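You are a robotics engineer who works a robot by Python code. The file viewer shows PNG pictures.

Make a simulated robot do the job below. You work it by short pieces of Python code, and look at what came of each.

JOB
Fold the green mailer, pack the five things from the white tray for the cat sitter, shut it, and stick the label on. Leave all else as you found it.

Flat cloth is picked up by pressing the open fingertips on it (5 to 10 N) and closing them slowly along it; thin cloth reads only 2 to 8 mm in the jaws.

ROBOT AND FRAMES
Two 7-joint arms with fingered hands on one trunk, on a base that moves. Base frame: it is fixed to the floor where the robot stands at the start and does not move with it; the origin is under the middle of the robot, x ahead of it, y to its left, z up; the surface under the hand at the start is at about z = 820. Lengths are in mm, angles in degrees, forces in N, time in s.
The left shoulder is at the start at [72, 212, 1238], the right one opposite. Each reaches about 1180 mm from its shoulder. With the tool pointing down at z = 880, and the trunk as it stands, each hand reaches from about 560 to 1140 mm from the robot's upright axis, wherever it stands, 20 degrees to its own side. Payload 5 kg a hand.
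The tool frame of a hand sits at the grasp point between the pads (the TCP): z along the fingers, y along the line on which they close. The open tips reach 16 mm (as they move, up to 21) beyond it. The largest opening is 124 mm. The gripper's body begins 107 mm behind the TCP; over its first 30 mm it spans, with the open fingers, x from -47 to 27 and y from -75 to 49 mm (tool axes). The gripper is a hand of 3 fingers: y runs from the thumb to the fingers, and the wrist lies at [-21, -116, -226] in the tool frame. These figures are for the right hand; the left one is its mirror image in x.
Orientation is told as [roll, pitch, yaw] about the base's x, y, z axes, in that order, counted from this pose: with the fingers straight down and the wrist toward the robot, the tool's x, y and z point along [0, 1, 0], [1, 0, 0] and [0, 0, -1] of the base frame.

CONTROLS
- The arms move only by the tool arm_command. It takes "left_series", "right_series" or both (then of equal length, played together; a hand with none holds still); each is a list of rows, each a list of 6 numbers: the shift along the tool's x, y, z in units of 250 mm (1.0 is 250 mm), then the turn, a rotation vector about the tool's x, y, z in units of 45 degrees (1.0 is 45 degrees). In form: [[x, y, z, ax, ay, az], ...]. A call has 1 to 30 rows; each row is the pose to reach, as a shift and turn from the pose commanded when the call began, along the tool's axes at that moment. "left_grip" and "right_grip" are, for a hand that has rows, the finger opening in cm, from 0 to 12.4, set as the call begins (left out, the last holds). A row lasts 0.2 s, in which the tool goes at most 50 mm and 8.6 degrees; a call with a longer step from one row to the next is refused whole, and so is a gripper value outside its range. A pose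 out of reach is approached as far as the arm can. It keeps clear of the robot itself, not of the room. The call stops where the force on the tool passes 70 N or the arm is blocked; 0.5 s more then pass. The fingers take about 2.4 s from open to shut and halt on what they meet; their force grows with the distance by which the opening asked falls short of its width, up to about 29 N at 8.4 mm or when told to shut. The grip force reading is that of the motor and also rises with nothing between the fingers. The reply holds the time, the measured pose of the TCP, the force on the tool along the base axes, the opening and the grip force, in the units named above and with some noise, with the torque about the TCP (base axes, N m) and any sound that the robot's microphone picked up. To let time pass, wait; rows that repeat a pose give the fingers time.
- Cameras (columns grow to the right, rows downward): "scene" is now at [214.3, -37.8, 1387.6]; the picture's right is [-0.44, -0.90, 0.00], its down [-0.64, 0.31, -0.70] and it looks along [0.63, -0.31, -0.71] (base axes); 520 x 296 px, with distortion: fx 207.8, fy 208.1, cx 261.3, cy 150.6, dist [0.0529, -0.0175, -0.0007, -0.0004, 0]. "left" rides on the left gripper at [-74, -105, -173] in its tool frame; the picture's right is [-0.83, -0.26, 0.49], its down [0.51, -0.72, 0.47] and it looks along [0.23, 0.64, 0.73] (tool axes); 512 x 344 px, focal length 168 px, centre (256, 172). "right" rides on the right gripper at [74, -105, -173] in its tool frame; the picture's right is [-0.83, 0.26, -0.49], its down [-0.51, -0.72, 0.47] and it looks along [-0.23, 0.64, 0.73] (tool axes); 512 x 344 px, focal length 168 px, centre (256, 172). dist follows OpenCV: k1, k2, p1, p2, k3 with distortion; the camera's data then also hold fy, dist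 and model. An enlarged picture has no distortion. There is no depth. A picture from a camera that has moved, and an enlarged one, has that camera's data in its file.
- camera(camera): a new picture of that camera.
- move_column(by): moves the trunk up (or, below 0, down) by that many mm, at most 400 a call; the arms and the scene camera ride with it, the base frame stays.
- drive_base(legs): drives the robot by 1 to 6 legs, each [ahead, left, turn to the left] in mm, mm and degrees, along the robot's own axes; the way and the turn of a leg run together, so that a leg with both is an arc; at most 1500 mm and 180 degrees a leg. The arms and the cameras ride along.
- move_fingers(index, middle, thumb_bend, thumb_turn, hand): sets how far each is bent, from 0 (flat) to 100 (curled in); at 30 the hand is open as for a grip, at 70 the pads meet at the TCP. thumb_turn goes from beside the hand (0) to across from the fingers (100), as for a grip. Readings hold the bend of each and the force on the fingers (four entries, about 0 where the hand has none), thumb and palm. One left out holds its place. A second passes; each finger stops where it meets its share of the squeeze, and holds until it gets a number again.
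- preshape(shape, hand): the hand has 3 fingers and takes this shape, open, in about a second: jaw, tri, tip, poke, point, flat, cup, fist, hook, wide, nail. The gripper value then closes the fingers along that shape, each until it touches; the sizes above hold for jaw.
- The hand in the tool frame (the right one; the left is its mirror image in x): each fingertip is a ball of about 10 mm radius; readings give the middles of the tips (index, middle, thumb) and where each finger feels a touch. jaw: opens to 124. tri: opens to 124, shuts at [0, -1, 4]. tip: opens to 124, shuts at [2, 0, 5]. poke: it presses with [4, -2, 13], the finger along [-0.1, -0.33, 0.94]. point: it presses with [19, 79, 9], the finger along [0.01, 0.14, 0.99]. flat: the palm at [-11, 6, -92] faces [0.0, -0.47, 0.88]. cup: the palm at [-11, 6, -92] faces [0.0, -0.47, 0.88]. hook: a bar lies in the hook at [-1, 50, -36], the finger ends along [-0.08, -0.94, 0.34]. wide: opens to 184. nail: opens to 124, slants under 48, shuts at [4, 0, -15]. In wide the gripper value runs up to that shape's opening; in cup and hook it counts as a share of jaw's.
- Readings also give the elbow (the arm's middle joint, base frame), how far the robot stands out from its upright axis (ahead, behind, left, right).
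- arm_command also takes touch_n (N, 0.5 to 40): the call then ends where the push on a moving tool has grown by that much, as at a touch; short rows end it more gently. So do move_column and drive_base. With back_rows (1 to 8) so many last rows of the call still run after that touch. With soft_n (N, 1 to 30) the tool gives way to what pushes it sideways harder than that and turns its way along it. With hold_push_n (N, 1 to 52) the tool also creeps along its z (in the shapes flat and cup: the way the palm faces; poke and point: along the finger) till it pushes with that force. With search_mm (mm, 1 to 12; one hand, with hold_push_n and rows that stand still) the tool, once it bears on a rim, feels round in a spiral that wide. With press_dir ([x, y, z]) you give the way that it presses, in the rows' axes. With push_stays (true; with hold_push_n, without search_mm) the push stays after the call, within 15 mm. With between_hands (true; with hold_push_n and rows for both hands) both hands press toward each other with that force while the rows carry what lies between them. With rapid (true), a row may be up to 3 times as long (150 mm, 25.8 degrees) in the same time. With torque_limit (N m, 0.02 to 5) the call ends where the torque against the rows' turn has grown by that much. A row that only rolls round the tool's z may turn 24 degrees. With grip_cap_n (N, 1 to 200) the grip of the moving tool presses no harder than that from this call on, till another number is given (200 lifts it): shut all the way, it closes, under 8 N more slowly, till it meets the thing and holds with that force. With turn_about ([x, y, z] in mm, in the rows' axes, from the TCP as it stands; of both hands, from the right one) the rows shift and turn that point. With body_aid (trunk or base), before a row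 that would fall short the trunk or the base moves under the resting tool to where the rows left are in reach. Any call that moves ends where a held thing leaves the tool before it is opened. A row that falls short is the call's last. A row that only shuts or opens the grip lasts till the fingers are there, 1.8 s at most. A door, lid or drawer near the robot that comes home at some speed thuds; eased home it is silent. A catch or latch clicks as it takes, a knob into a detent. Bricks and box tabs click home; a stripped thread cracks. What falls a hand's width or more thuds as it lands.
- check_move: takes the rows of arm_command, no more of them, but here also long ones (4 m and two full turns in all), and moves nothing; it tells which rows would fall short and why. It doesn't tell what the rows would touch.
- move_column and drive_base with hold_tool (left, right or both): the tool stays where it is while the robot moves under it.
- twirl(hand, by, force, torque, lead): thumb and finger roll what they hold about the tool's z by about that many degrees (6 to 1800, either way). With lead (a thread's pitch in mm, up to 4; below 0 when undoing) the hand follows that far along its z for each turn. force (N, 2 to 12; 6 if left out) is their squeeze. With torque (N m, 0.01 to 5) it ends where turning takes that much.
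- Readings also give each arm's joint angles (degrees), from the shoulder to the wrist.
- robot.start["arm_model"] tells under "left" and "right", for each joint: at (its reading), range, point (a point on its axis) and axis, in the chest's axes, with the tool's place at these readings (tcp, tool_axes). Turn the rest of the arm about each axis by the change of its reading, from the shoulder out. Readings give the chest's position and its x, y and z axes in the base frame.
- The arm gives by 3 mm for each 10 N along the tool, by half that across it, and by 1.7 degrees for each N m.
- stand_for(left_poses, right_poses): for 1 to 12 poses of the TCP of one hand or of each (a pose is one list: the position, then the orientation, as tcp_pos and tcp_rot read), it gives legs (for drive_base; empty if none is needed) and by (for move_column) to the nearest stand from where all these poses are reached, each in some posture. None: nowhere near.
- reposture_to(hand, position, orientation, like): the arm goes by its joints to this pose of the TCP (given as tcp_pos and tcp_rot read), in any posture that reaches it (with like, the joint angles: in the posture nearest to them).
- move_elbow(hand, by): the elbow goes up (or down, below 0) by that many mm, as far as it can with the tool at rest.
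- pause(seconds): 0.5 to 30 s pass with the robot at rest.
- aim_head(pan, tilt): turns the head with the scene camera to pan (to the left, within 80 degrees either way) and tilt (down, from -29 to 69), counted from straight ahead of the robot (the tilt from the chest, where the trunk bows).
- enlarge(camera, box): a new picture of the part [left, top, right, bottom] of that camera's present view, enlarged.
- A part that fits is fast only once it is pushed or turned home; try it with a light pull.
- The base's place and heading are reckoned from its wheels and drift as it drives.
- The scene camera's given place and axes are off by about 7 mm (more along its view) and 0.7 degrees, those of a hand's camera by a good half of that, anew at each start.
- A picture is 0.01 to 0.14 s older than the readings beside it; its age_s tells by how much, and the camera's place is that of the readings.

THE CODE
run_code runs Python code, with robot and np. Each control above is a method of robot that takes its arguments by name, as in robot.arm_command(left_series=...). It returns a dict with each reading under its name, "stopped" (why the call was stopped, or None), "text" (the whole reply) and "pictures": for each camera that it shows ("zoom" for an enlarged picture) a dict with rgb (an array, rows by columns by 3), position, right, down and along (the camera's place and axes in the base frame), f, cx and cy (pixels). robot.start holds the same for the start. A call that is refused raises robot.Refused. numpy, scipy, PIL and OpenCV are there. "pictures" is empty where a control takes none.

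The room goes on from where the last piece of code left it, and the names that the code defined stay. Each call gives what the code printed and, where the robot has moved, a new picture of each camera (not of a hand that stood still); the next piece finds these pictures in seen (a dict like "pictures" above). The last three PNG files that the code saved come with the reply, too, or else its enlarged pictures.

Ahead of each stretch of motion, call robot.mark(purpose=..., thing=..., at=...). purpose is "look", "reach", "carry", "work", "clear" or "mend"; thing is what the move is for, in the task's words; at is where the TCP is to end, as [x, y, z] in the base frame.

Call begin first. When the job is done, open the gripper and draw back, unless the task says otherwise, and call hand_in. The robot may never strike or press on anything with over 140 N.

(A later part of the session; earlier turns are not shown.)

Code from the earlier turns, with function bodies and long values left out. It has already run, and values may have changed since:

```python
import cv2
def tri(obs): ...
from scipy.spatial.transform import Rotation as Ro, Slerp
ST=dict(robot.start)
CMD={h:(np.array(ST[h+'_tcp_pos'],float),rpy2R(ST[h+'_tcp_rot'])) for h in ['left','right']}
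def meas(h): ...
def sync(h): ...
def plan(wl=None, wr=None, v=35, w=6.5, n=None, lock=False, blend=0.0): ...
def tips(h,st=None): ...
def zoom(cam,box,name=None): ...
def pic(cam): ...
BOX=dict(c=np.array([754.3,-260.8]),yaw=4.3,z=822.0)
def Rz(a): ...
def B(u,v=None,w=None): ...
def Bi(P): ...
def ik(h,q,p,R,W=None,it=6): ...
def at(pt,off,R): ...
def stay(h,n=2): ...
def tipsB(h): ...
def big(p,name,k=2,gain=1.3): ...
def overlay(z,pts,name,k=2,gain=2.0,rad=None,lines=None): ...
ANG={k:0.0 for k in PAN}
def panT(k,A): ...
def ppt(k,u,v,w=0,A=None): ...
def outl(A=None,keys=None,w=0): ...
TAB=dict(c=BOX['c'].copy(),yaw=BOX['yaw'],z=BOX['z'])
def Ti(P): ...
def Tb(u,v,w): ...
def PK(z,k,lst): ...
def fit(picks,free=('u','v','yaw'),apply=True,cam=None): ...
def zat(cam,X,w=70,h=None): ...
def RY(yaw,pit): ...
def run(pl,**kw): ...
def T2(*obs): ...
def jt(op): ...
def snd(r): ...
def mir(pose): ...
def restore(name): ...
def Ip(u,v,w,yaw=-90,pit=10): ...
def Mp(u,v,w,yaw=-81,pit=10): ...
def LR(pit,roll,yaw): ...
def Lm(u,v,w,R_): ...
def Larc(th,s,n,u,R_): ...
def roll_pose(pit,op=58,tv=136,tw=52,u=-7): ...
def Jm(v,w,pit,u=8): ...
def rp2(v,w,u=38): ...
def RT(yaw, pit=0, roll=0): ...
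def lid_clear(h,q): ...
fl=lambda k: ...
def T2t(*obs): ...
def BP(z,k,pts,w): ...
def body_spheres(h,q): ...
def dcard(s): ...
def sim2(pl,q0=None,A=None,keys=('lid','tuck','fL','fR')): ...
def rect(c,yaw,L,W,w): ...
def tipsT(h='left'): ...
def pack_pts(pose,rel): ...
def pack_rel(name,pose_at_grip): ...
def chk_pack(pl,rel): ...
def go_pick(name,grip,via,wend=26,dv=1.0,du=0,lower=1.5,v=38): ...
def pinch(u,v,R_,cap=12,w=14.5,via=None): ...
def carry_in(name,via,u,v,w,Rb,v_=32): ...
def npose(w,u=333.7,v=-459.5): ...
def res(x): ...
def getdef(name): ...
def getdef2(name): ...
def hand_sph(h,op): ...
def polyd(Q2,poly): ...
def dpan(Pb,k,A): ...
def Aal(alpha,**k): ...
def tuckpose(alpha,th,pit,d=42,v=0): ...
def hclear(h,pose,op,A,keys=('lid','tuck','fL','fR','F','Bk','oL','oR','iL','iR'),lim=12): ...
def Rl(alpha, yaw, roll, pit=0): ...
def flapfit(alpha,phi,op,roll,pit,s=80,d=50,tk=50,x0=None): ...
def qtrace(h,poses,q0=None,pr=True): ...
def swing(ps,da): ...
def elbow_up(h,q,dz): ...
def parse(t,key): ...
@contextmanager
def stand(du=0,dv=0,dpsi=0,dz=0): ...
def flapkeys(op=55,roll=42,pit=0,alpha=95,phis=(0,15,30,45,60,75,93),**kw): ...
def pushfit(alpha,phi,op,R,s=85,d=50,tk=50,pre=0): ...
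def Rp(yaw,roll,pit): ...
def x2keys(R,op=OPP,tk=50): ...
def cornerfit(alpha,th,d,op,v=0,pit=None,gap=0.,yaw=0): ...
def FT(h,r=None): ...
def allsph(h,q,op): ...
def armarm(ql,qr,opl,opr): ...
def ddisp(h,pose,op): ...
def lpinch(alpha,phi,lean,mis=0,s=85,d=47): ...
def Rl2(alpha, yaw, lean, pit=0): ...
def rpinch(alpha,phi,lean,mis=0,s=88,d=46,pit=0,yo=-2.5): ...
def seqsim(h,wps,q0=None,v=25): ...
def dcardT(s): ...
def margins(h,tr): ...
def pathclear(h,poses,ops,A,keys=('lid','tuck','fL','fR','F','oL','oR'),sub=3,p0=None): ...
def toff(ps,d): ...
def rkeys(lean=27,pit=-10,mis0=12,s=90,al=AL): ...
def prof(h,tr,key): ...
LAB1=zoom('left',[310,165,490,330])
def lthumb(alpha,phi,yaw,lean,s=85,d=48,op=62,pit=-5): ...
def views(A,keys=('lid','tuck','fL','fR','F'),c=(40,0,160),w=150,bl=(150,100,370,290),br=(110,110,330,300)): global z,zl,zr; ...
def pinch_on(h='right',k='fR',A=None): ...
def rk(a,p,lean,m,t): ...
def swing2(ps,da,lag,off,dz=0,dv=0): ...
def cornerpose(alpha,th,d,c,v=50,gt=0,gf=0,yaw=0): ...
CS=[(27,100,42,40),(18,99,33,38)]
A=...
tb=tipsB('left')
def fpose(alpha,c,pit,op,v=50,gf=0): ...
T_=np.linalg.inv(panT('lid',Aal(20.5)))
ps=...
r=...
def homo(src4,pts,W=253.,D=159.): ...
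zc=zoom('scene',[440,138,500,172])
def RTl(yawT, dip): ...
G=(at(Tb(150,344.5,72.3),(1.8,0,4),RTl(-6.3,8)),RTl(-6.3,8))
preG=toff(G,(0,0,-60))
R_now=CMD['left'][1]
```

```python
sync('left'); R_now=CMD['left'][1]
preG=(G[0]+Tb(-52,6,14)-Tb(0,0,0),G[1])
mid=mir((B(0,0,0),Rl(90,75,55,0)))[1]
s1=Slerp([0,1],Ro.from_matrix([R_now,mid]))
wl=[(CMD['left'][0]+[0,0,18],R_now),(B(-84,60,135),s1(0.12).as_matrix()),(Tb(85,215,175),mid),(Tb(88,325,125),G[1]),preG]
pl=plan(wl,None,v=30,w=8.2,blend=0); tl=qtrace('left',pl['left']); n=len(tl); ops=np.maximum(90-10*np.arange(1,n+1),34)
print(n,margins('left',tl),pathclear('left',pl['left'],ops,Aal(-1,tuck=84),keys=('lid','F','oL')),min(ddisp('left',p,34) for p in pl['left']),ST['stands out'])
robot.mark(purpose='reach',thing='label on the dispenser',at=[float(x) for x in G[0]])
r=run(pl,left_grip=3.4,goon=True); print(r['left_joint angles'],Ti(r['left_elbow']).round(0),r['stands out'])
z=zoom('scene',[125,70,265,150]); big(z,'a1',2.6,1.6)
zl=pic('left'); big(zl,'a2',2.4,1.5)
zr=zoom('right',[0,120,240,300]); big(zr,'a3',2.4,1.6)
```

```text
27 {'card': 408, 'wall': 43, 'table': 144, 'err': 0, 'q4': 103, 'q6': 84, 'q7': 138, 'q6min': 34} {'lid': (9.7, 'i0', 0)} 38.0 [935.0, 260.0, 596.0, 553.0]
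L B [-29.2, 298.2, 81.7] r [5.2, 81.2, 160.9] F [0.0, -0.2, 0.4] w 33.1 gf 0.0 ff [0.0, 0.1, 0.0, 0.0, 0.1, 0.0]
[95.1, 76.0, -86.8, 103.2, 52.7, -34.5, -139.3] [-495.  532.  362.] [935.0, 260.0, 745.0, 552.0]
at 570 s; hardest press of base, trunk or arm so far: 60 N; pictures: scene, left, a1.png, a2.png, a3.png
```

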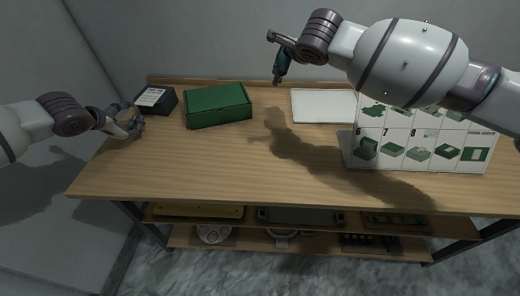

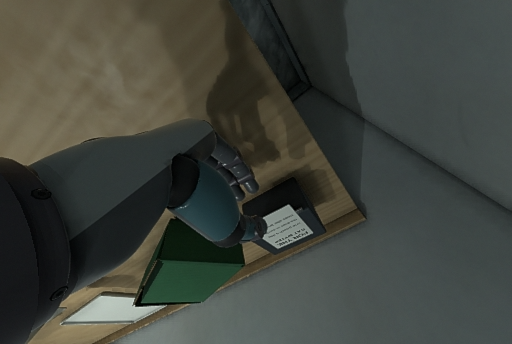

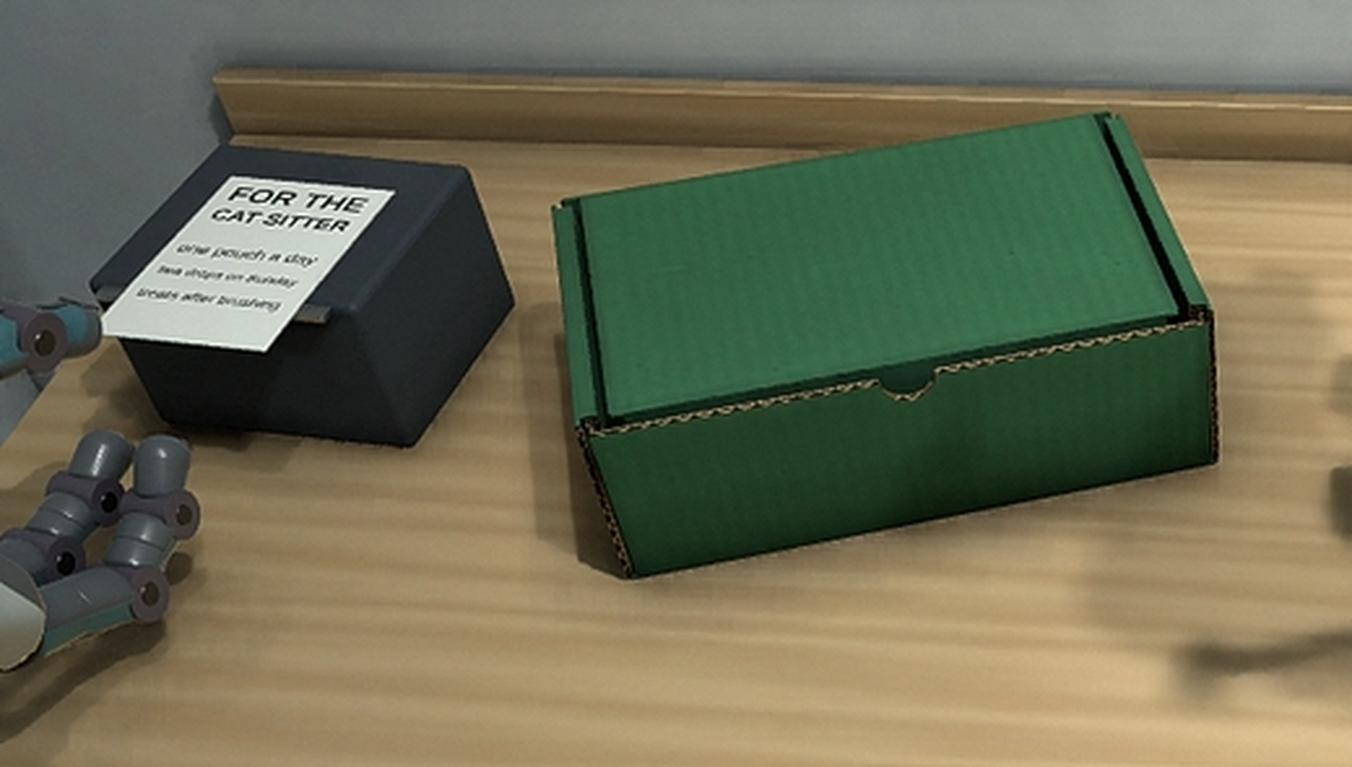

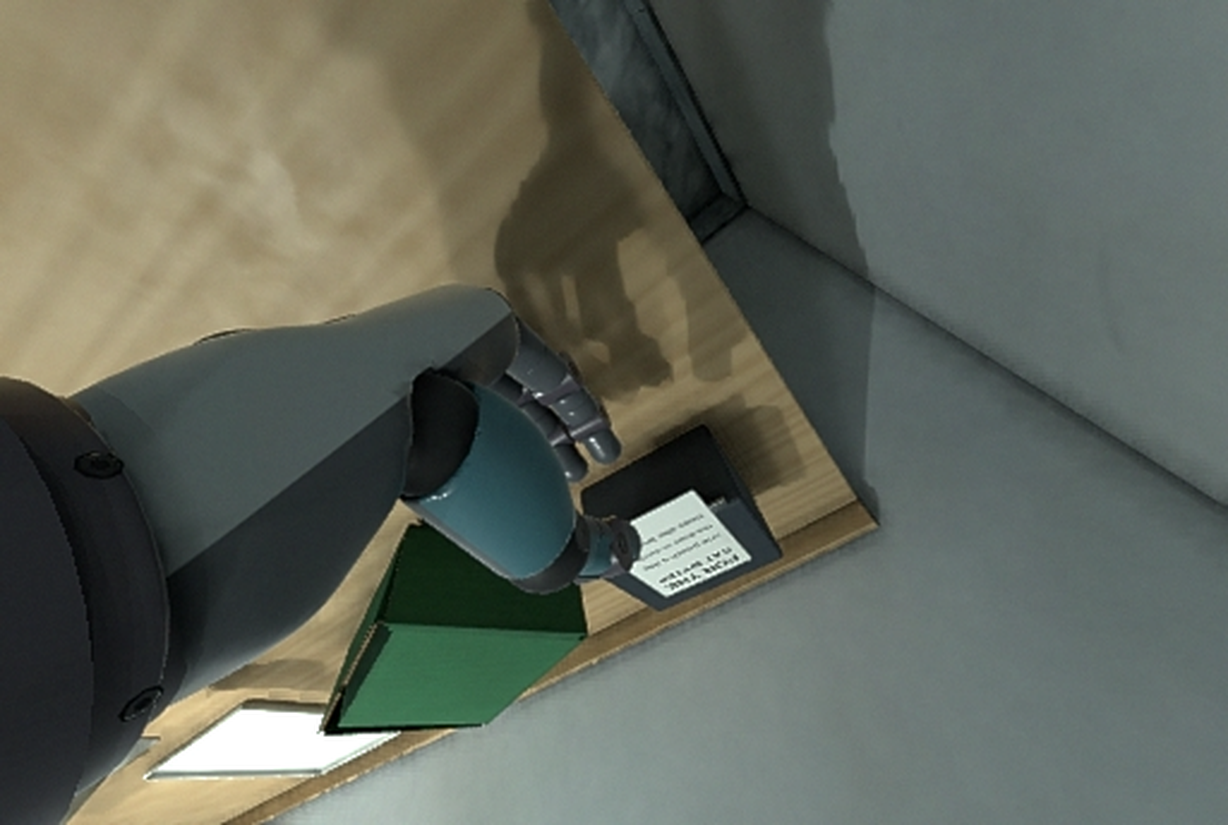

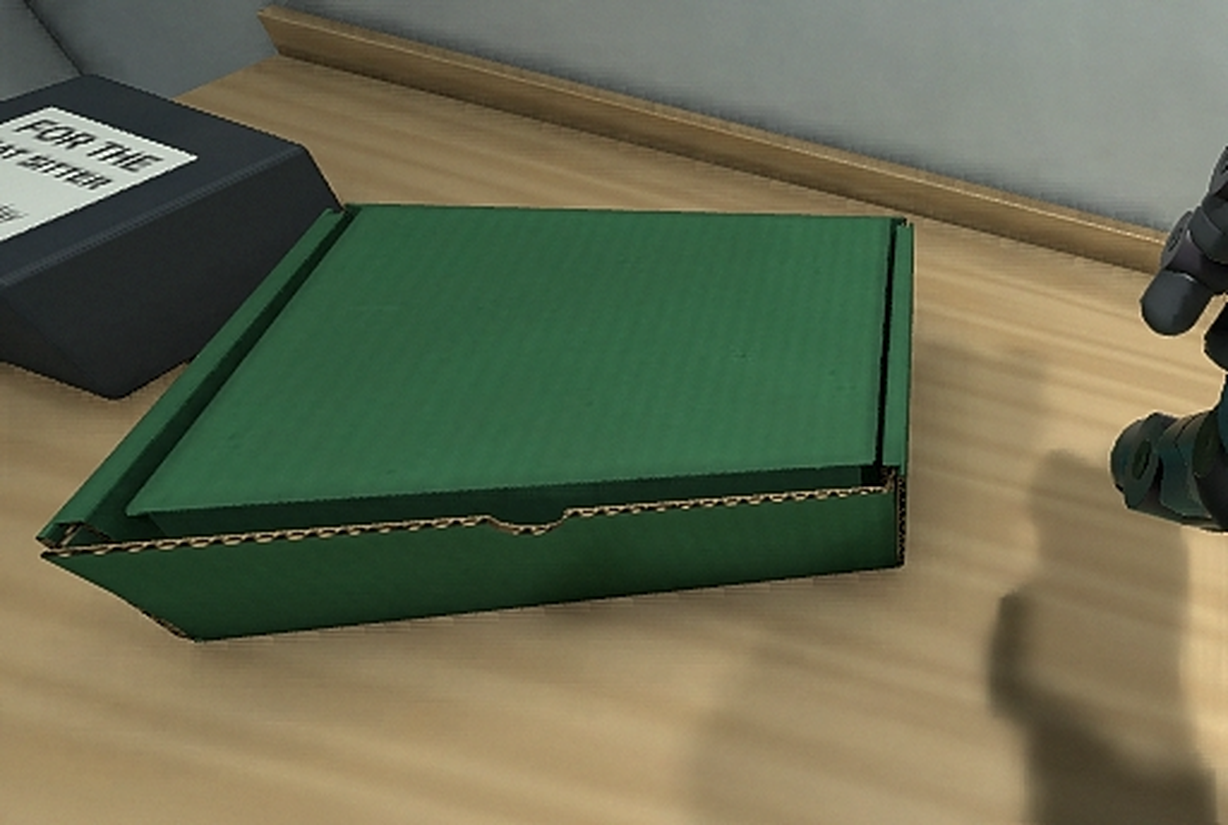

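```python
ZS=z; ZR=zr
picks=PK(ZS,2.6,[(611,421,'lid',306,113),(1177,314,'lid',306,-113),(580,200,'lid',155.5,113),(1096,114,'lid',155.5,-113),(877,382,'F',-155.5,10.8),(937,370,'F',-155.5,-10.8)])
picks+=PK(ZR,2.4,[(127,516,'lid',306,113),(875,465,'lid',306,-113),(359,206,'lid',155.5,113),(892,219,'lid',155.5,-113),(485,518,'F',-155.5,10.8),(567,512,'F',-155.5,-10.8)])
ANG['lid']=180+1-ANG['Bk']; ANG['tuck']=85
fit(picks,free=('u','v','yaw','lid','Bk','F'),apply=False)
print('lid corners',T2((ZS,2.6,611,421),(ZR,2.4,127,516)),T2((ZS,2.6,1177,314),(ZR,2.4,875,465)),T2((ZS,2.6,580,200),(ZR,2.4,359,206)),T2((ZS,2.6,1096,114),(ZR,2.4,892,219)))
DL=zoom('left',[235,170,335,260]); big(DL,'a2',2.4,1.3)
DS=zoom('scene',[125,80,185,120]); big(DS,'a1',2.6,1.3)
big(LAB1,'a3',2.4,1.2)
```

```text
fit {'u': np.float64(-3.4), 'v': np.float64(0.3), 'yaw': np.float64(2.1), 'lid': np.float64(93.8), 'Bk': np.float64(88.2), 'F': np.float64(83.1)} res mm [0.5, 1.1, 0.9, 2.7, 1.0, 1.3, 0.7, 0.8, 2.4, 0.9, 1.4, 1.2] 
lid corners ([-77.9, 110.9, 70.7], [0.4, 0.4]) ([-72.4, -114.9, 73.9], [0.4, 0.4]) ([69.3, 116.0, 78.8], [0.1, 0.1]) ([73.0, -110.9, 82.3], [0.2, 0.2])
at 570 s; hardest press of base, trunk or arm so far: 60 N; pictures: a2.png, a1.png, a3.png
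```

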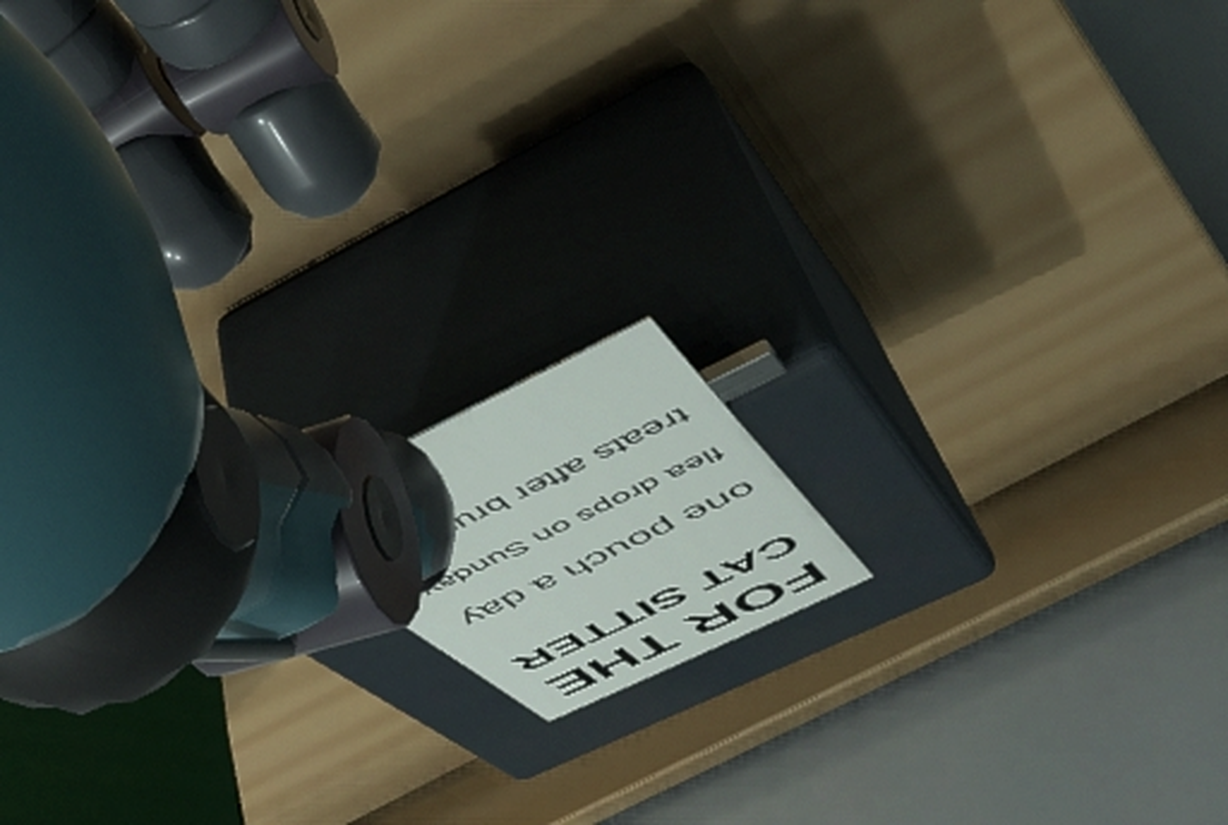

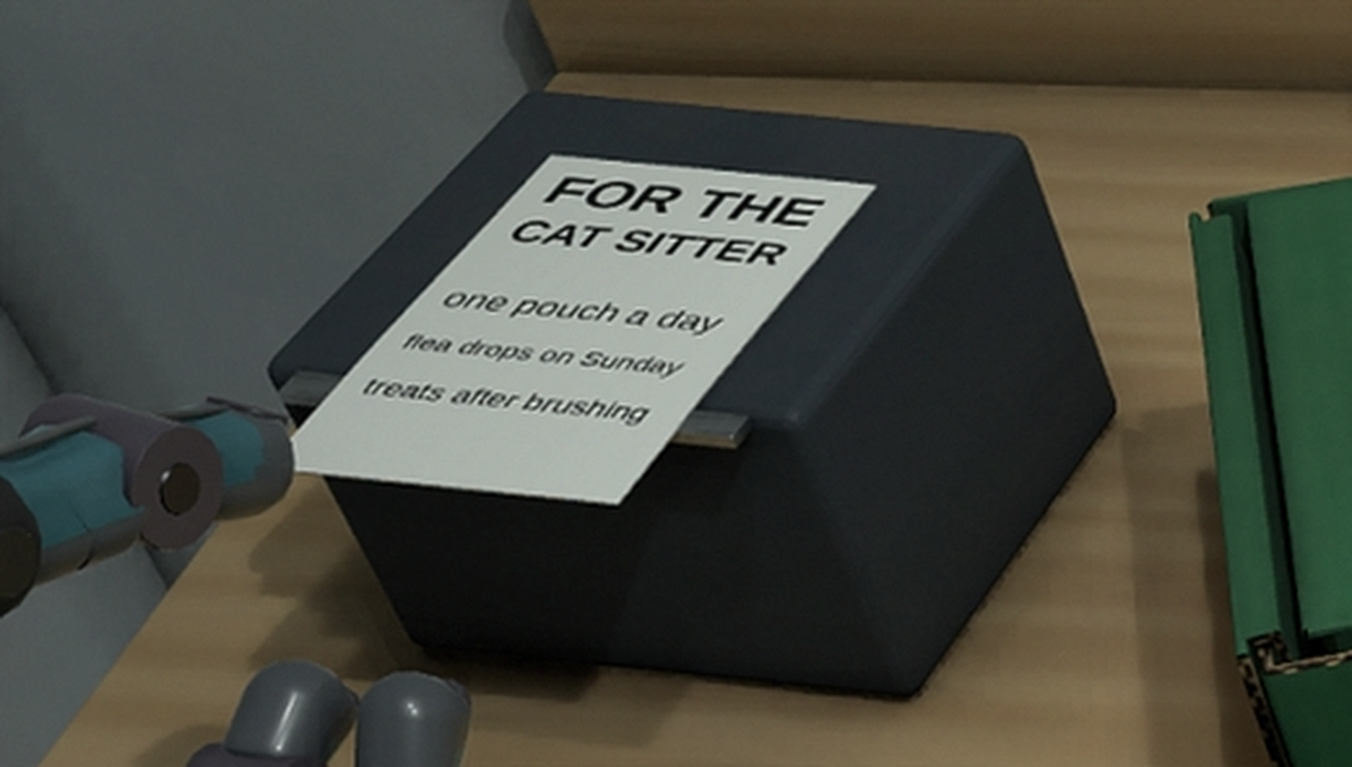

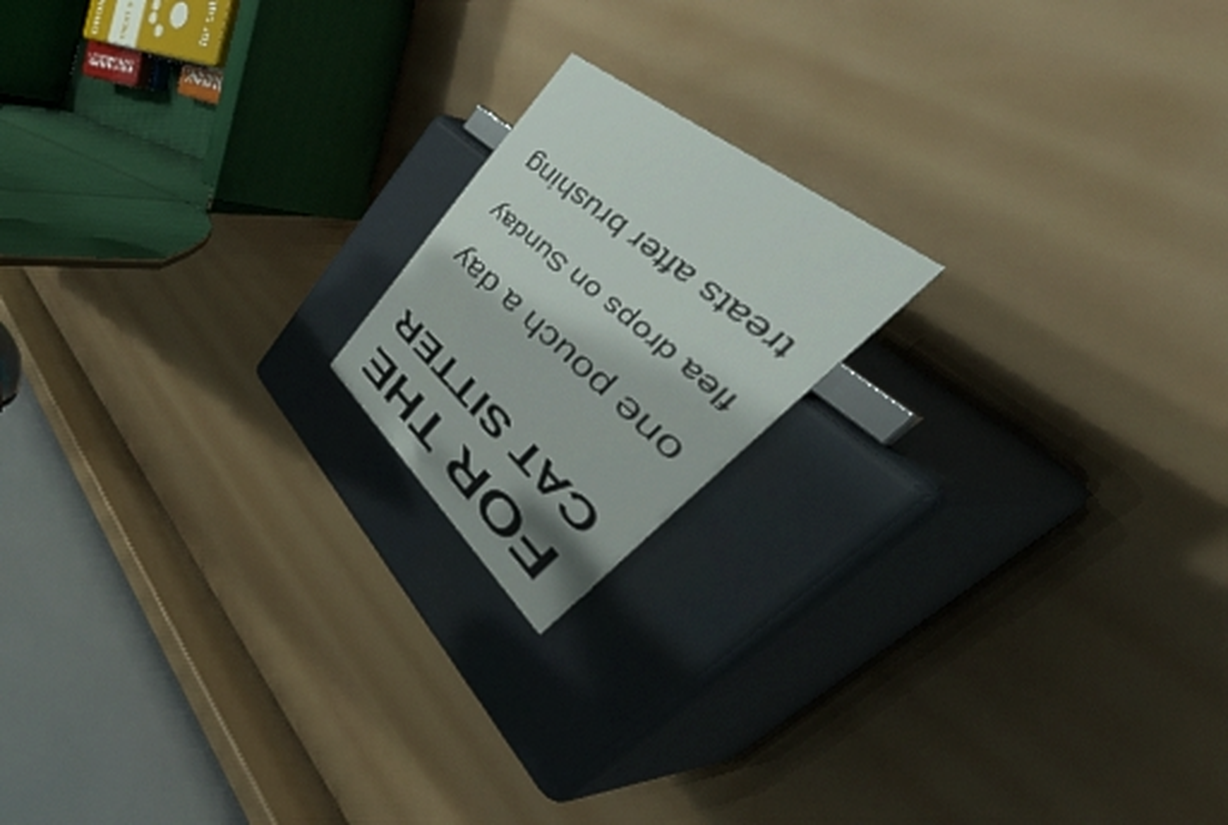

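```python
fit(picks,free=('u','v','yaw','lid','Bk','F'))
def T3(*obs):
    X,e=tri([(z_,(a-k/2)/k,(b-k/2)/k) for z_,k,a,b in obs]); return X,np.round(e,1).tolist()
LC={}
for nm,obs in dict(FL=[(DL,2.4,650,317),(LAB1,2.4,945,268)],FR=[(DS,2.6,621,504),(LAB1,2.4,572,54)],BL=[(DL,2.4,873,576),(DS,2.6,551,155),(LAB1,2.4,541,634)],BR=[(DL,2.4,549,721),(DS,2.6,876,185),(LAB1,2.4,330,366)],barL=[(DL,2.4,772,352),(LAB1,2.4,922,420)],barR=[(DS,2.6,738,433),(LAB1,2.4,479,105)]).items():
    X,e=T3(*obs); LC[nm]=X; print(nm,Ti(X).round(1),e)
print(np.linalg.norm(LC['FL']-LC['FR']),np.linalg.norm(LC['BL']-LC['BR']),np.linalg.norm(LC['FL']-LC['BL']),np.linalg.norm(LC['FR']-LC['BR']))
print(Ti(tips('left')).round(1) if False else [Ti(p).round(1) for p in tips('left')])
for w in (71,73,75): print(w,BP(DL,2.4,[(650,317),(412,438),(873,576),(549,721)],w).tolist())
```

```text
fit {'u': np.float64(-3.4), 'v': np.float64(0.3), 'yaw': np.float64(2.1), 'lid': np.float64(93.8), 'Bk': np.float64(88.2), 'F': np.float64(83.1)} res mm [0.5, 1.1, 0.9, 2.7, 1.0, 1.3, 0.7, 0.8, 2.4, 0.9, 1.4, 1.2] 
box in table frame [209.7  76.2   0. ] 19.81
FL [148.8 383.7  71.5] [0.1, 0.1]
FR [140.2 307.6  72.7] [0.4, 0.4]
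BL [262.7 370.6  73. ] [0.7, 0.9, 0.2]
BR [254.1 294.8  73.1] [0.9, 0.8, 0.4]
barL [174.5 393.1  71.4] [0.3, 0.3]
barR [163.2 292.6  73. ] [1.1, 1.1]
76.58112016043287 76.36515965303262 114.74458421771925 114.54945919754518
[array([ 96. , 359.7,  56.2]), array([ 94.1, 336.8,  55.2]), array([102.6, 351.2, 109.8])]
71 [[149.5, 383.6], [144.4, 339.5], [265.4, 369.9], [256.7, 293.5]]
73 [[146.6, 384.5], [141.6, 341.0], [260.9, 371.0], [252.3, 295.7]]
75 [[143.8, 385.4], [138.9, 342.6], [256.4, 372.1], [248.0, 297.9]]
at 570 s; hardest press of base, trunk or arm so far: 60 N; pictures: none, as the robot has not moved
```

```python
Rg=RTl(-6.5,6); G=(at(Tb(153.4,344.6,72.8),(1.8,-1.5,4),Rg),Rg); print(Ti(G[0]).round(1))
sync('left')
pl=plan([toff(G,(0,0,-24)),G],None,v=11)
robot.mark(purpose='reach',thing='label on the dispenser',at=[float(x) for x in G[0]])
r=run(pl,left_grip=1.8,grip_cap_n=12); print([Ti(p).round(1) for p in tips('left')])
DL=zoom('left',[215,150,365,290]); big(DL,'a2',2.4,1.3)
DS=zoom('scene',[115,80,185,130]); big(DS,'a1',2.6,1.3)
```

```text
[149.5 346.9  71.7]
L B [36.0, 274.8, 72.3] r [-1.2, 84.0, 153.0] F [-0.4, 0.6, 1.1] w 18.3 gf 0.2 ff [0.0, 0.1, 0.0, 0.0, 0.0, 0.1]
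[array([154.6, 355.5,  53. ]), array([151.9, 332.4,  52.5]), array([155.7, 346.2,  92. ])]
at 572 s; hardest press of base, trunk or arm so far: 60 N; pictures: scene, left, a2.png, a1.png
```

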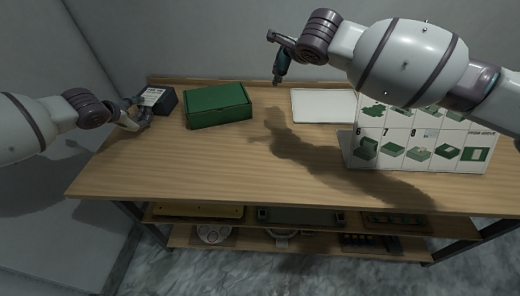

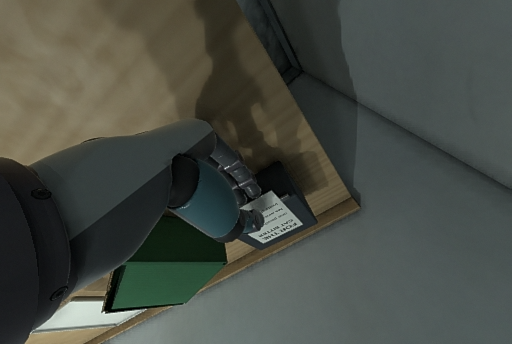

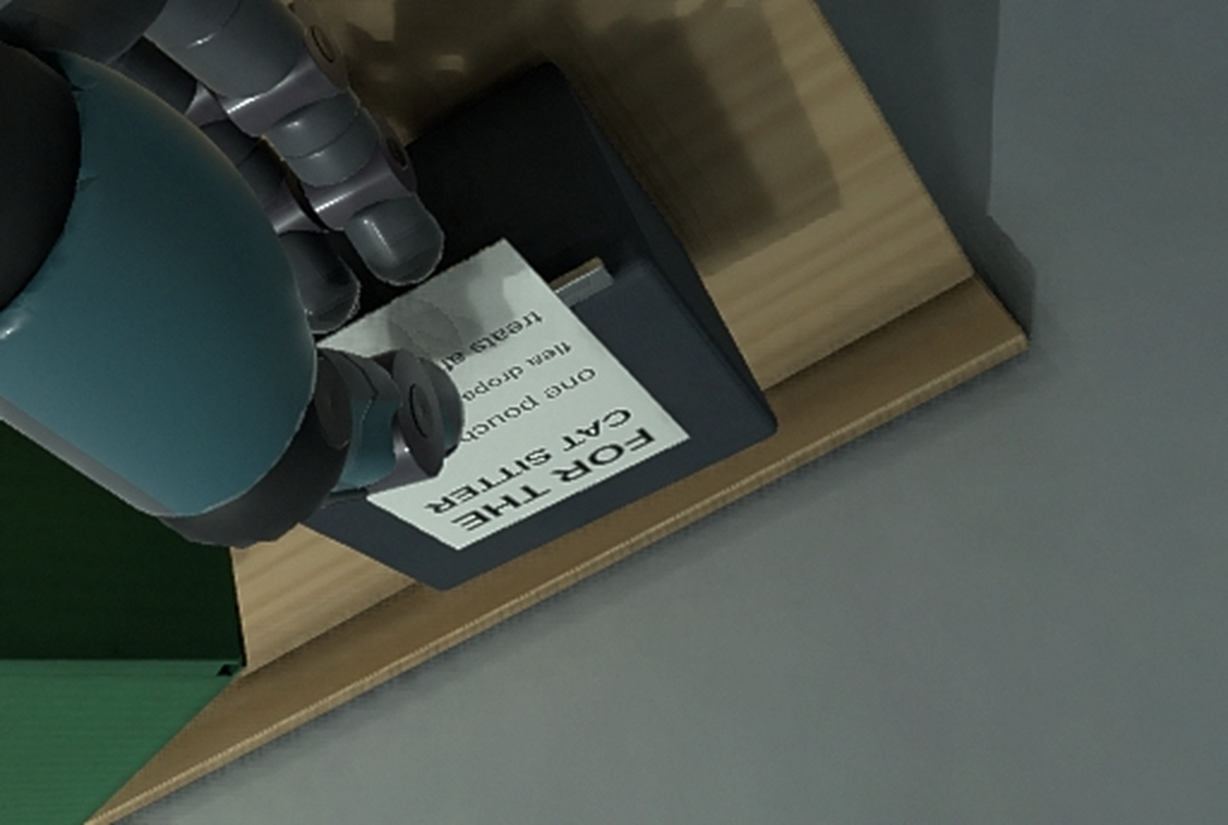

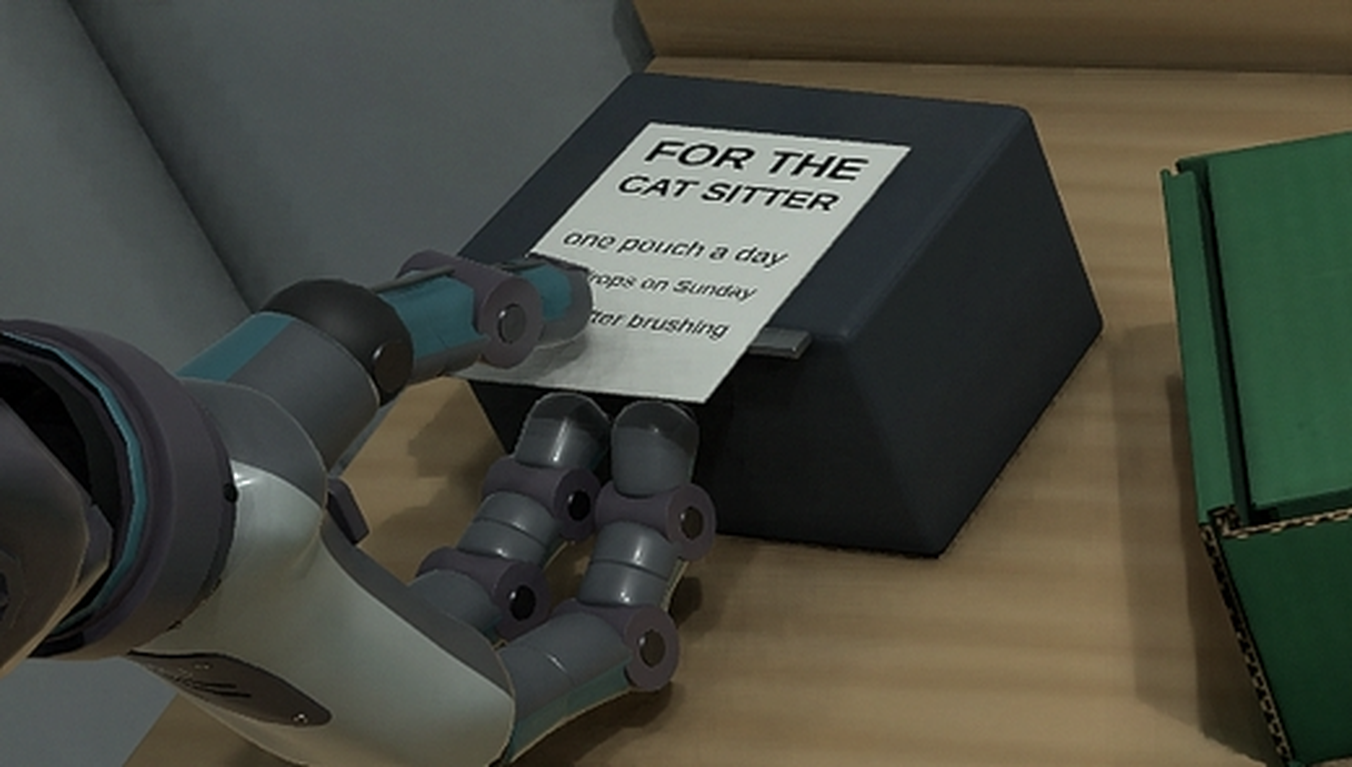

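```python
r=run(stay('left',2),left_grip=0,grip_cap_n=12); print([Ti(p).round(1) for p in tips('left')],r['left_fingertips'])
Gm=meas('left')
if r['left_finger forces'][4]>2:
    robot.mark(purpose='carry',thing='label',at=[float(x) for x in B(-55,-20,106)])
    R2=RTl(-6.5,8)
    pl=plan([(CMD['left'][0]+Tb(-8,1,14)-Tb(0,0,0),R2)],None,v=4)
    r=run(pl,touch_n=8); print(snd(r),[Ti(p).round(1) for p in tips('left')])
DL=zoom('left',[215,150,365,290]); big(DL,'a2',2.4,1.3)
DS=zoom('scene',[115,76,185,126]); big(DS,'a1',2.6,1.3)
```

```text
L B [36.1, 274.9, 72.8] r [-1.2, 84.0, 153.0] F [0.9, -0.2, 1.4] w 0.1 gf 12.1 ff [5.3, 1.6, 0.1, 0.0, 8.0, 0.1]
  > left_touch: [[-8.3, -0.4, 4.9], [15.5, -1.1, 3.0], [-0.3, -1.9, 4.3]]
[array([154.4, 354.3,  67.7]), array([152. , 332.6,  64.7]), array([155. , 346.4,  82.2])] [[-7.6, 4.8, 3.6], [14.3, 7.7, 3.8], [0.2, -9.8, 3.5]]
L B [29.3, 279.5, 85.0] r [1.2, 82.2, 154.9] F [-0.2, 0.7, -0.4] w 0.1 gf 11.6 ff [6.0, 2.9, 0.1, 0.1, 9.0, 0.0]
  > left_touch: [[-7.7, -2.5, 4.1], [16.4, -0.9, 2.2], [0.0, -1.9, 4.7]]
[] [array([146.3, 356.3,  79.7]), array([143.1, 332.9,  78.3]), array([147.3, 348.4,  94.2])]
at 575 s; hardest press of base, trunk or arm so far: 60 N; pictures: scene, left, a2.png, a1.png
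```

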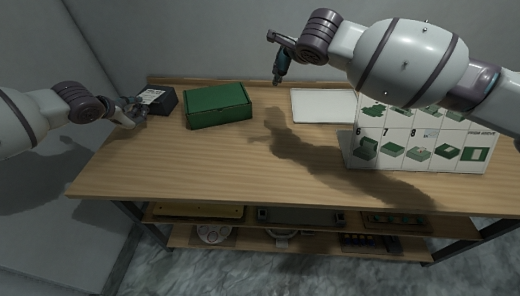

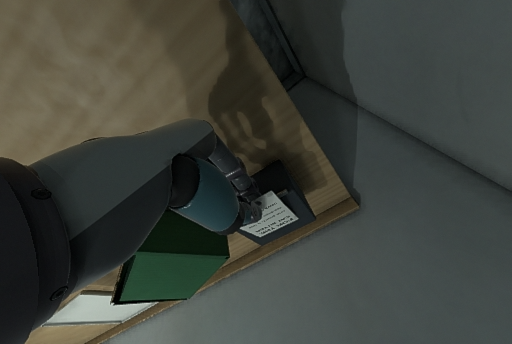

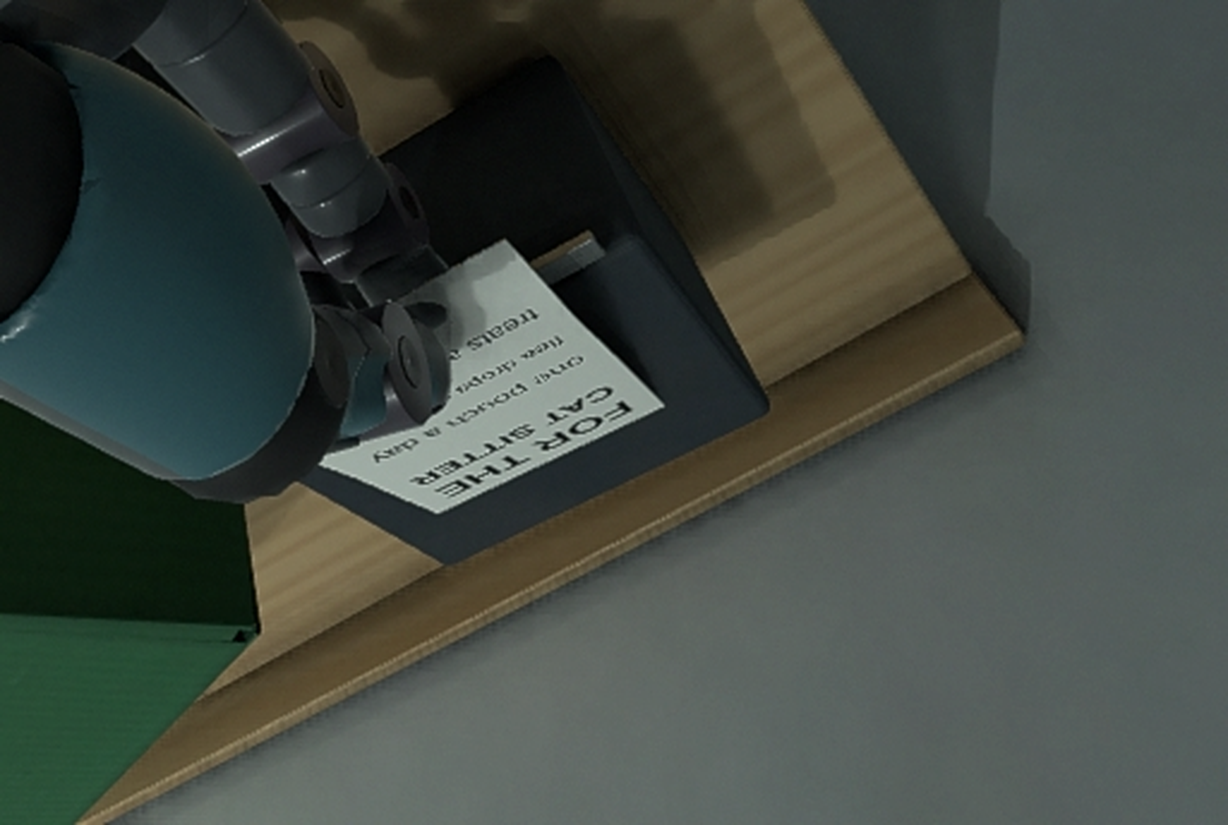

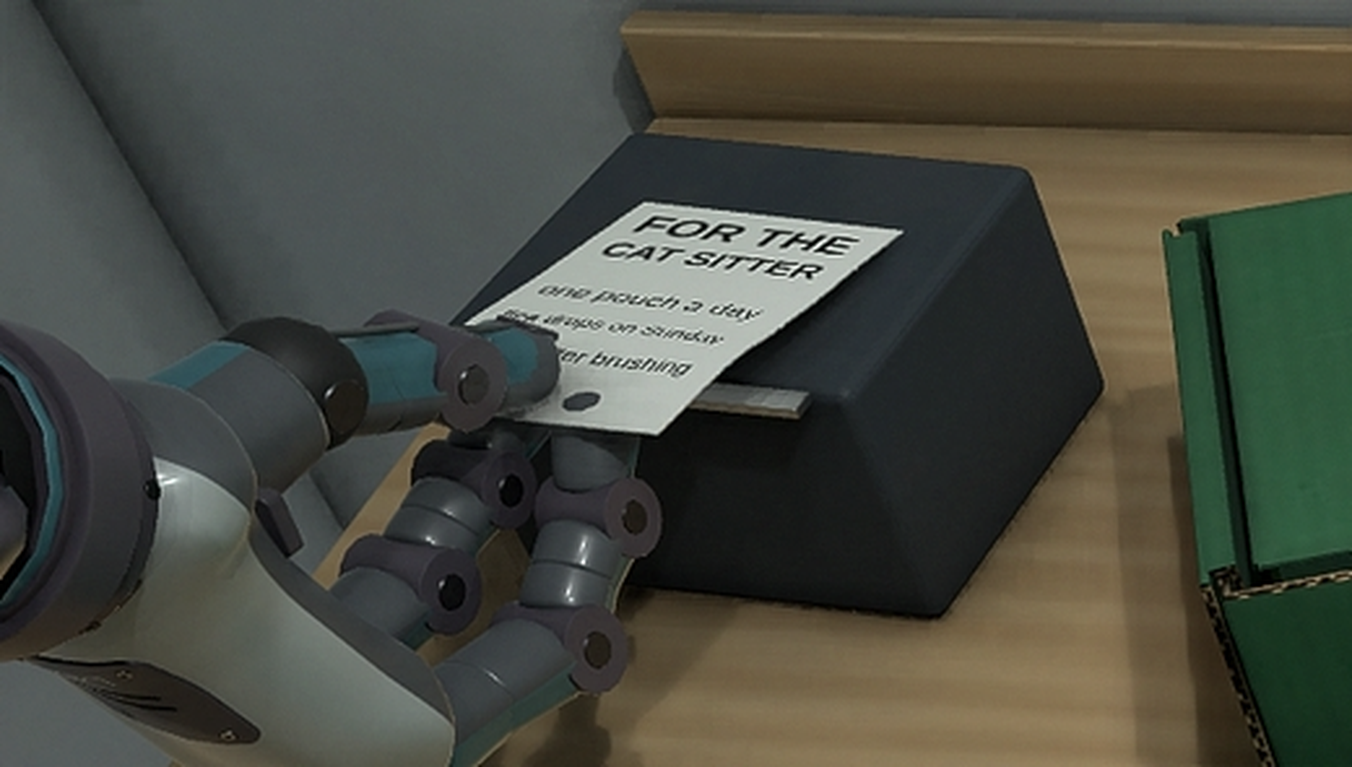

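```python
sync('left'); sync('right')
yawB=BOX['yaw']-TAB['yaw']
def lab_pose(u,v,w,dip,dyaw=0): R=RTl(yawB+dyaw,dip); return (at(B(u,v,w),(1.8,-1.5,4),R),R)
H=lab_pose(-46,-20,140,8)
p_,R_=CMD['left']
wl=[(p_+Tb(-6,0,25)-Tb(0,0,0),R_),(Tb(132,325,145),RTl(-4,7)),(Tb(150,180,152),RTl(10,7)),H]
RPR=Rp(8,32,0); tipM=np.array([-15.5,9.5,4.7])
def rpress(u,v,w,R=None): R=RPR if R is None else R; return (at(B(u,v,w),tipM,R),R)
wr=[rpress(30,-95,165)]
pl=plan(wl,wr,v=22,w=5,blend=2); tl=qtrace('left',pl['left']); tr=qtrace('right',pl['right']); print(len(tl),margins('left',tl),margins('right',tr),round(min(armarm(a[0],b[0],2,28) for a,b in zip(tl,tr))),pathclear('left',pl['left'],2,ANG,keys=('lid','F','oL')))
for tgt in (rpress(42,-20,90),rpress(0,-20,88)):
    q1,e1=ik('left',tl[-1][0],*lab_pose(-44,-20,104,14),it=20); q2,e2=ik('right',tr[-1][0],*tgt,it=20); print(round(e1,1),round(e2,1),round(armarm(q1,q2,2,0)),margins('right',qtrace('right',[tgt],q2)),hclear('right',tgt,0,ANG,keys=('lid','oR'),lim=25),hclear('left',lab_pose(-44,-20,104,14),0,ANG,keys=('lid','F'),lim=25))
```

```text
17 {'card': 285, 'wall': 55, 'table': 177, 'err': 0, 'q4': 98, 'q6': 84, 'q7': 143, 'q6min': 36} {'card': 45, 'wall': 754, 'table': 251, 'err': 0, 'q4': 41, 'q6': 60, 'q7': 78, 'q6min': 48} 61 {}
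0.0 0.0 -13 {'card': 115, 'wall': 679, 'table': 200, 'err': 0, 'q4': 35, 'q6': 50, 'q7': 5, 'q6min': 50} {'lid': {'i0': 16.3, 'i': 19.3, 'm0': 3.5, 'm': 6.5, 't0': 13.5, 't': 17.8}} {'lid': {'i0': 9.6, 'i': 3.9, 'm0': 9.6, 'm': 3.9}, 'F': {'i': 0.9, 'm': 0.9}}
0.0 0.0 -15 {'card': 83, 'wall': 693, 'table': 191, 'err': 0, 'q4': 52, 'q6': 48, 'q7': 16, 'q6min': 48} {'lid': {'i0': 15.7, 'i': 18.8, 'm0': 2.9, 'm': 6.0, 't0': 12.9, 't': 17.3}} {'lid': {'i0': 9.6, 'i': 3.9, 'm0': 9.6, 'm': 3.9}, 'F': {'i': 0.9, 'm': 0.9}}
at 575 s; hardest press of base, trunk or arm so far: 60 N; pictures: none, as the robot has not moved
```

```python
def armarm2(ql,qr,opl,opr):
    A_,ra=allsph('left',ql,opl); B_,rb=allsph('right',qr,opr); D=np.linalg.norm(A_[:,None]-B_[None],axis=-1)-ra[:,None]-rb[None]
    i,j=np.unravel_index(D.argmin(),D.shape); N=list(hand_sph('left',opl)[0])+['f%d'%k for k in range(7)]
    return round(D.min()),str(N[i]),str(N[j])
q1,e1=ik('left',tl[-1][0],*lab_pose(-44,-20,106,14),it=20)
for yaw,roll,pit in((8,32,0),(20,32,0),(30,25,0),(40,15,0),(15,45,0),(5,45,0),(25,40,-10),(35,30,-10),(45,20,-15),(20,25,8)):
    R=Rp(yaw,roll,pit); out=[]
    for u in (45,10):
        tgt=rpress(u,-20,89,R); pr=plan(None,[rpress(30,-95,165,R),tgt],v=25)['right']; t_=qtrace('right',pr); m=margins('right',t_)
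        out.append((armarm2(q1,t_[-1][0],2,0),m['card'],m['q4'],m['err']))
    print(yaw,roll,pit,out)
```

```text
8 32 0 [((-16, 'f6', 'f3'), 46, 33, 0), ((-10, 't0', 't'), 46, 42, 0)]
20 32 0 [((-38, 'f6', 'f3'), 41, 10, 10), ((-1, 't0', 't'), 39, 20, 0)]
30 25 0 [((-44, 'f6', 'f3'), 46, 9, 21), ((-47, 'f6', 'f3'), 46, 5, 8)]
40 15 0 [((-53, 'f6', 'f3'), 55, 9, 21), ((-40, 'f6', 'f3'), 55, 13, 9)]
15 45 0 [((-20, 'f6', 'f3'), 18, 10, 14), ((1, 't0', 't'), 18, 10, 1)]
5 45 0 [((2, 'f6', 'f3'), 21, 30, 0), ((-6, 't0', 't'), 19, 40, 0)]
25 40 -10 [((-17, 'f6', 'f3'), 12, 11, 5), ((1, 'm0', 't'), 12, 27, 0)]
35 30 -10 [((-27, 'f6', 'f3'), 23, 9, 15), ((2, 'm0', 't'), 23, 10, 2)]
45 20 -15 [((-29, 'f6', 'f3'), 22, 4, 10), ((1, 'm0', 't'), 22, 18, 0)]
20 25 8 [((-51, 'f6', 'f3'), 58, 9, 25), ((-38, 'f6', 'f3'), 58, 10, 12)]
at 575 s; hardest press of base, trunk or arm so far: 60 N; pictures: none, as the robot has not moved
```

```python
for yaw,roll,pit,eu in((-10,45,0,0),(-20,45,0,0),(-10,52,0,0),(0,40,-10,0),(-10,40,0,80),(0,35,0,80),(0,35,0,140)):
    R=Rp(yaw,roll,pit); out=[]
    for u in (48,25):
        tgt=rpress(u,-25,89,R); pr=plan(None,[rpress(30,-95,165,R),tgt],v=25)['right']; t_=qtrace('right',pr,elbow_up('right',ST['right_joint angles'],eu)); m=margins('right',t_)
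        out.append((armarm2(q1,t_[-1][0],2,0),m['card'],m['q4'],m['err']))
    print(yaw,roll,pit,eu,out)
```

```text
-10 45 0 0 [((4, 'f6', 'f4'), 31, 49, 0), ((-3, 't', 't'), 32, 56, 0)]
-20 45 0 0 [((-11, 'f6', 'f4'), 45, 57, 0), ((-14, 'f6', 'f6'), 45, 63, 0)]
-10 52 0 0 [((14, 't', 't'), 18, 48, 0), ((-1, 't0', 't'), 18, 56, 0)]
0 40 -10 0 [((4, 'f6', 'f4'), 33, 53, 0), ((-7, 't0', 't'), 33, 60, 0)]
-10 40 0 80 [((-5, 'f6', 'f4'), 51, 49, 0), ((-5, 't', 't'), 52, 57, 0)]
0 35 0 80 [((-4, 'f6', 'f4'), 55, 40, 0), ((1, 't0', 't'), 55, 49, 0)]
0 35 0 140 [((-3, 'f6', 'f4'), 64, 40, 0), ((1, 't0', 't'), 64, 49, 0)]
at 575 s; hardest press of base, trunk or arm so far: 60 N; pictures: none, as the robot has not moved
```

```python
H=lab_pose(-46,-20,132,8)
wl=[(p_+Tb(-6,0,25)-Tb(0,0,0),R_),(Tb(132,325,145),RTl(-4,7)),(Tb(150,180,150),RTl(10,7)),H]
pl=plan(wl,None,v=22,w=5,blend=2); tl=qtrace('left',pl['left']); qr=np.array(ST['right_joint angles'])
print(len(tl),margins('left',tl),min(armarm2(a[0],qr,2,28) for a in tl),armarm2(q1,qr,2,28))
robot.mark(purpose='carry',thing='label',at=[float(x) for x in lab_pose(-44,-20,106,14)[0]])
if min(armarm2(a[0],qr,2,28)[0] for a in tl)>10:
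    r=run(pl)
    def labrect(u0=1,v0=-20,w=None):
        P=[(u0-57.3,v0+38.2),(u0-57.3,v0-38.2),(u0+57.3,v0-38.2),(u0+57.3,v0+38.2)]; P.append(P[0])
        return [B(np.array([[u,v,78.3+u*0.035] for u,v in P]))]
    z=zat('scene',B(0,0,90),w=110); overlay(z,[],'a1',k=2.6,gain=1.4,lines=labrect()+outl(keys=['lid'],w=-2.5))
    zl=zoom('left',[150,130,390,320]); overlay(zl,[],'a2',k=2.4,gain=1.4,lines=labrect()+outl(keys=['lid'],w=-2.5))
    zr=zoom('right',[0,120,240,300]); overlay(zr,[],'a3',k=2.4,gain=1.4,lines=labrect()+outl(keys=['lid'],w=-2.5))
```

```text
17 {'card': 284, 'wall': 55, 'table': 177, 'err': 0, 'q4': 98, 'q6': 83, 'q7': 143, 'q6min': 36} (27, 'f6', 'c') (32, 'f6', 'c')
L B [-51.7, -18.9, 130.9] r [-2.4, 82.2, 177.7] F [-0.2, 0.6, 0.6] w 0.1 gf 11.8 ff [5.5, 3.1, 0.0, 0.0, 9.2, 0.0]
  > left_touch: [[-7.6, -1.4, 4.4], [15.6, -1.5, 1.9], [0.0, -1.6, 4.1]]
at 579 s; hardest press of base, trunk or arm so far: 60 N; pictures: scene, left, a1.png, a2.png, a3.png
```

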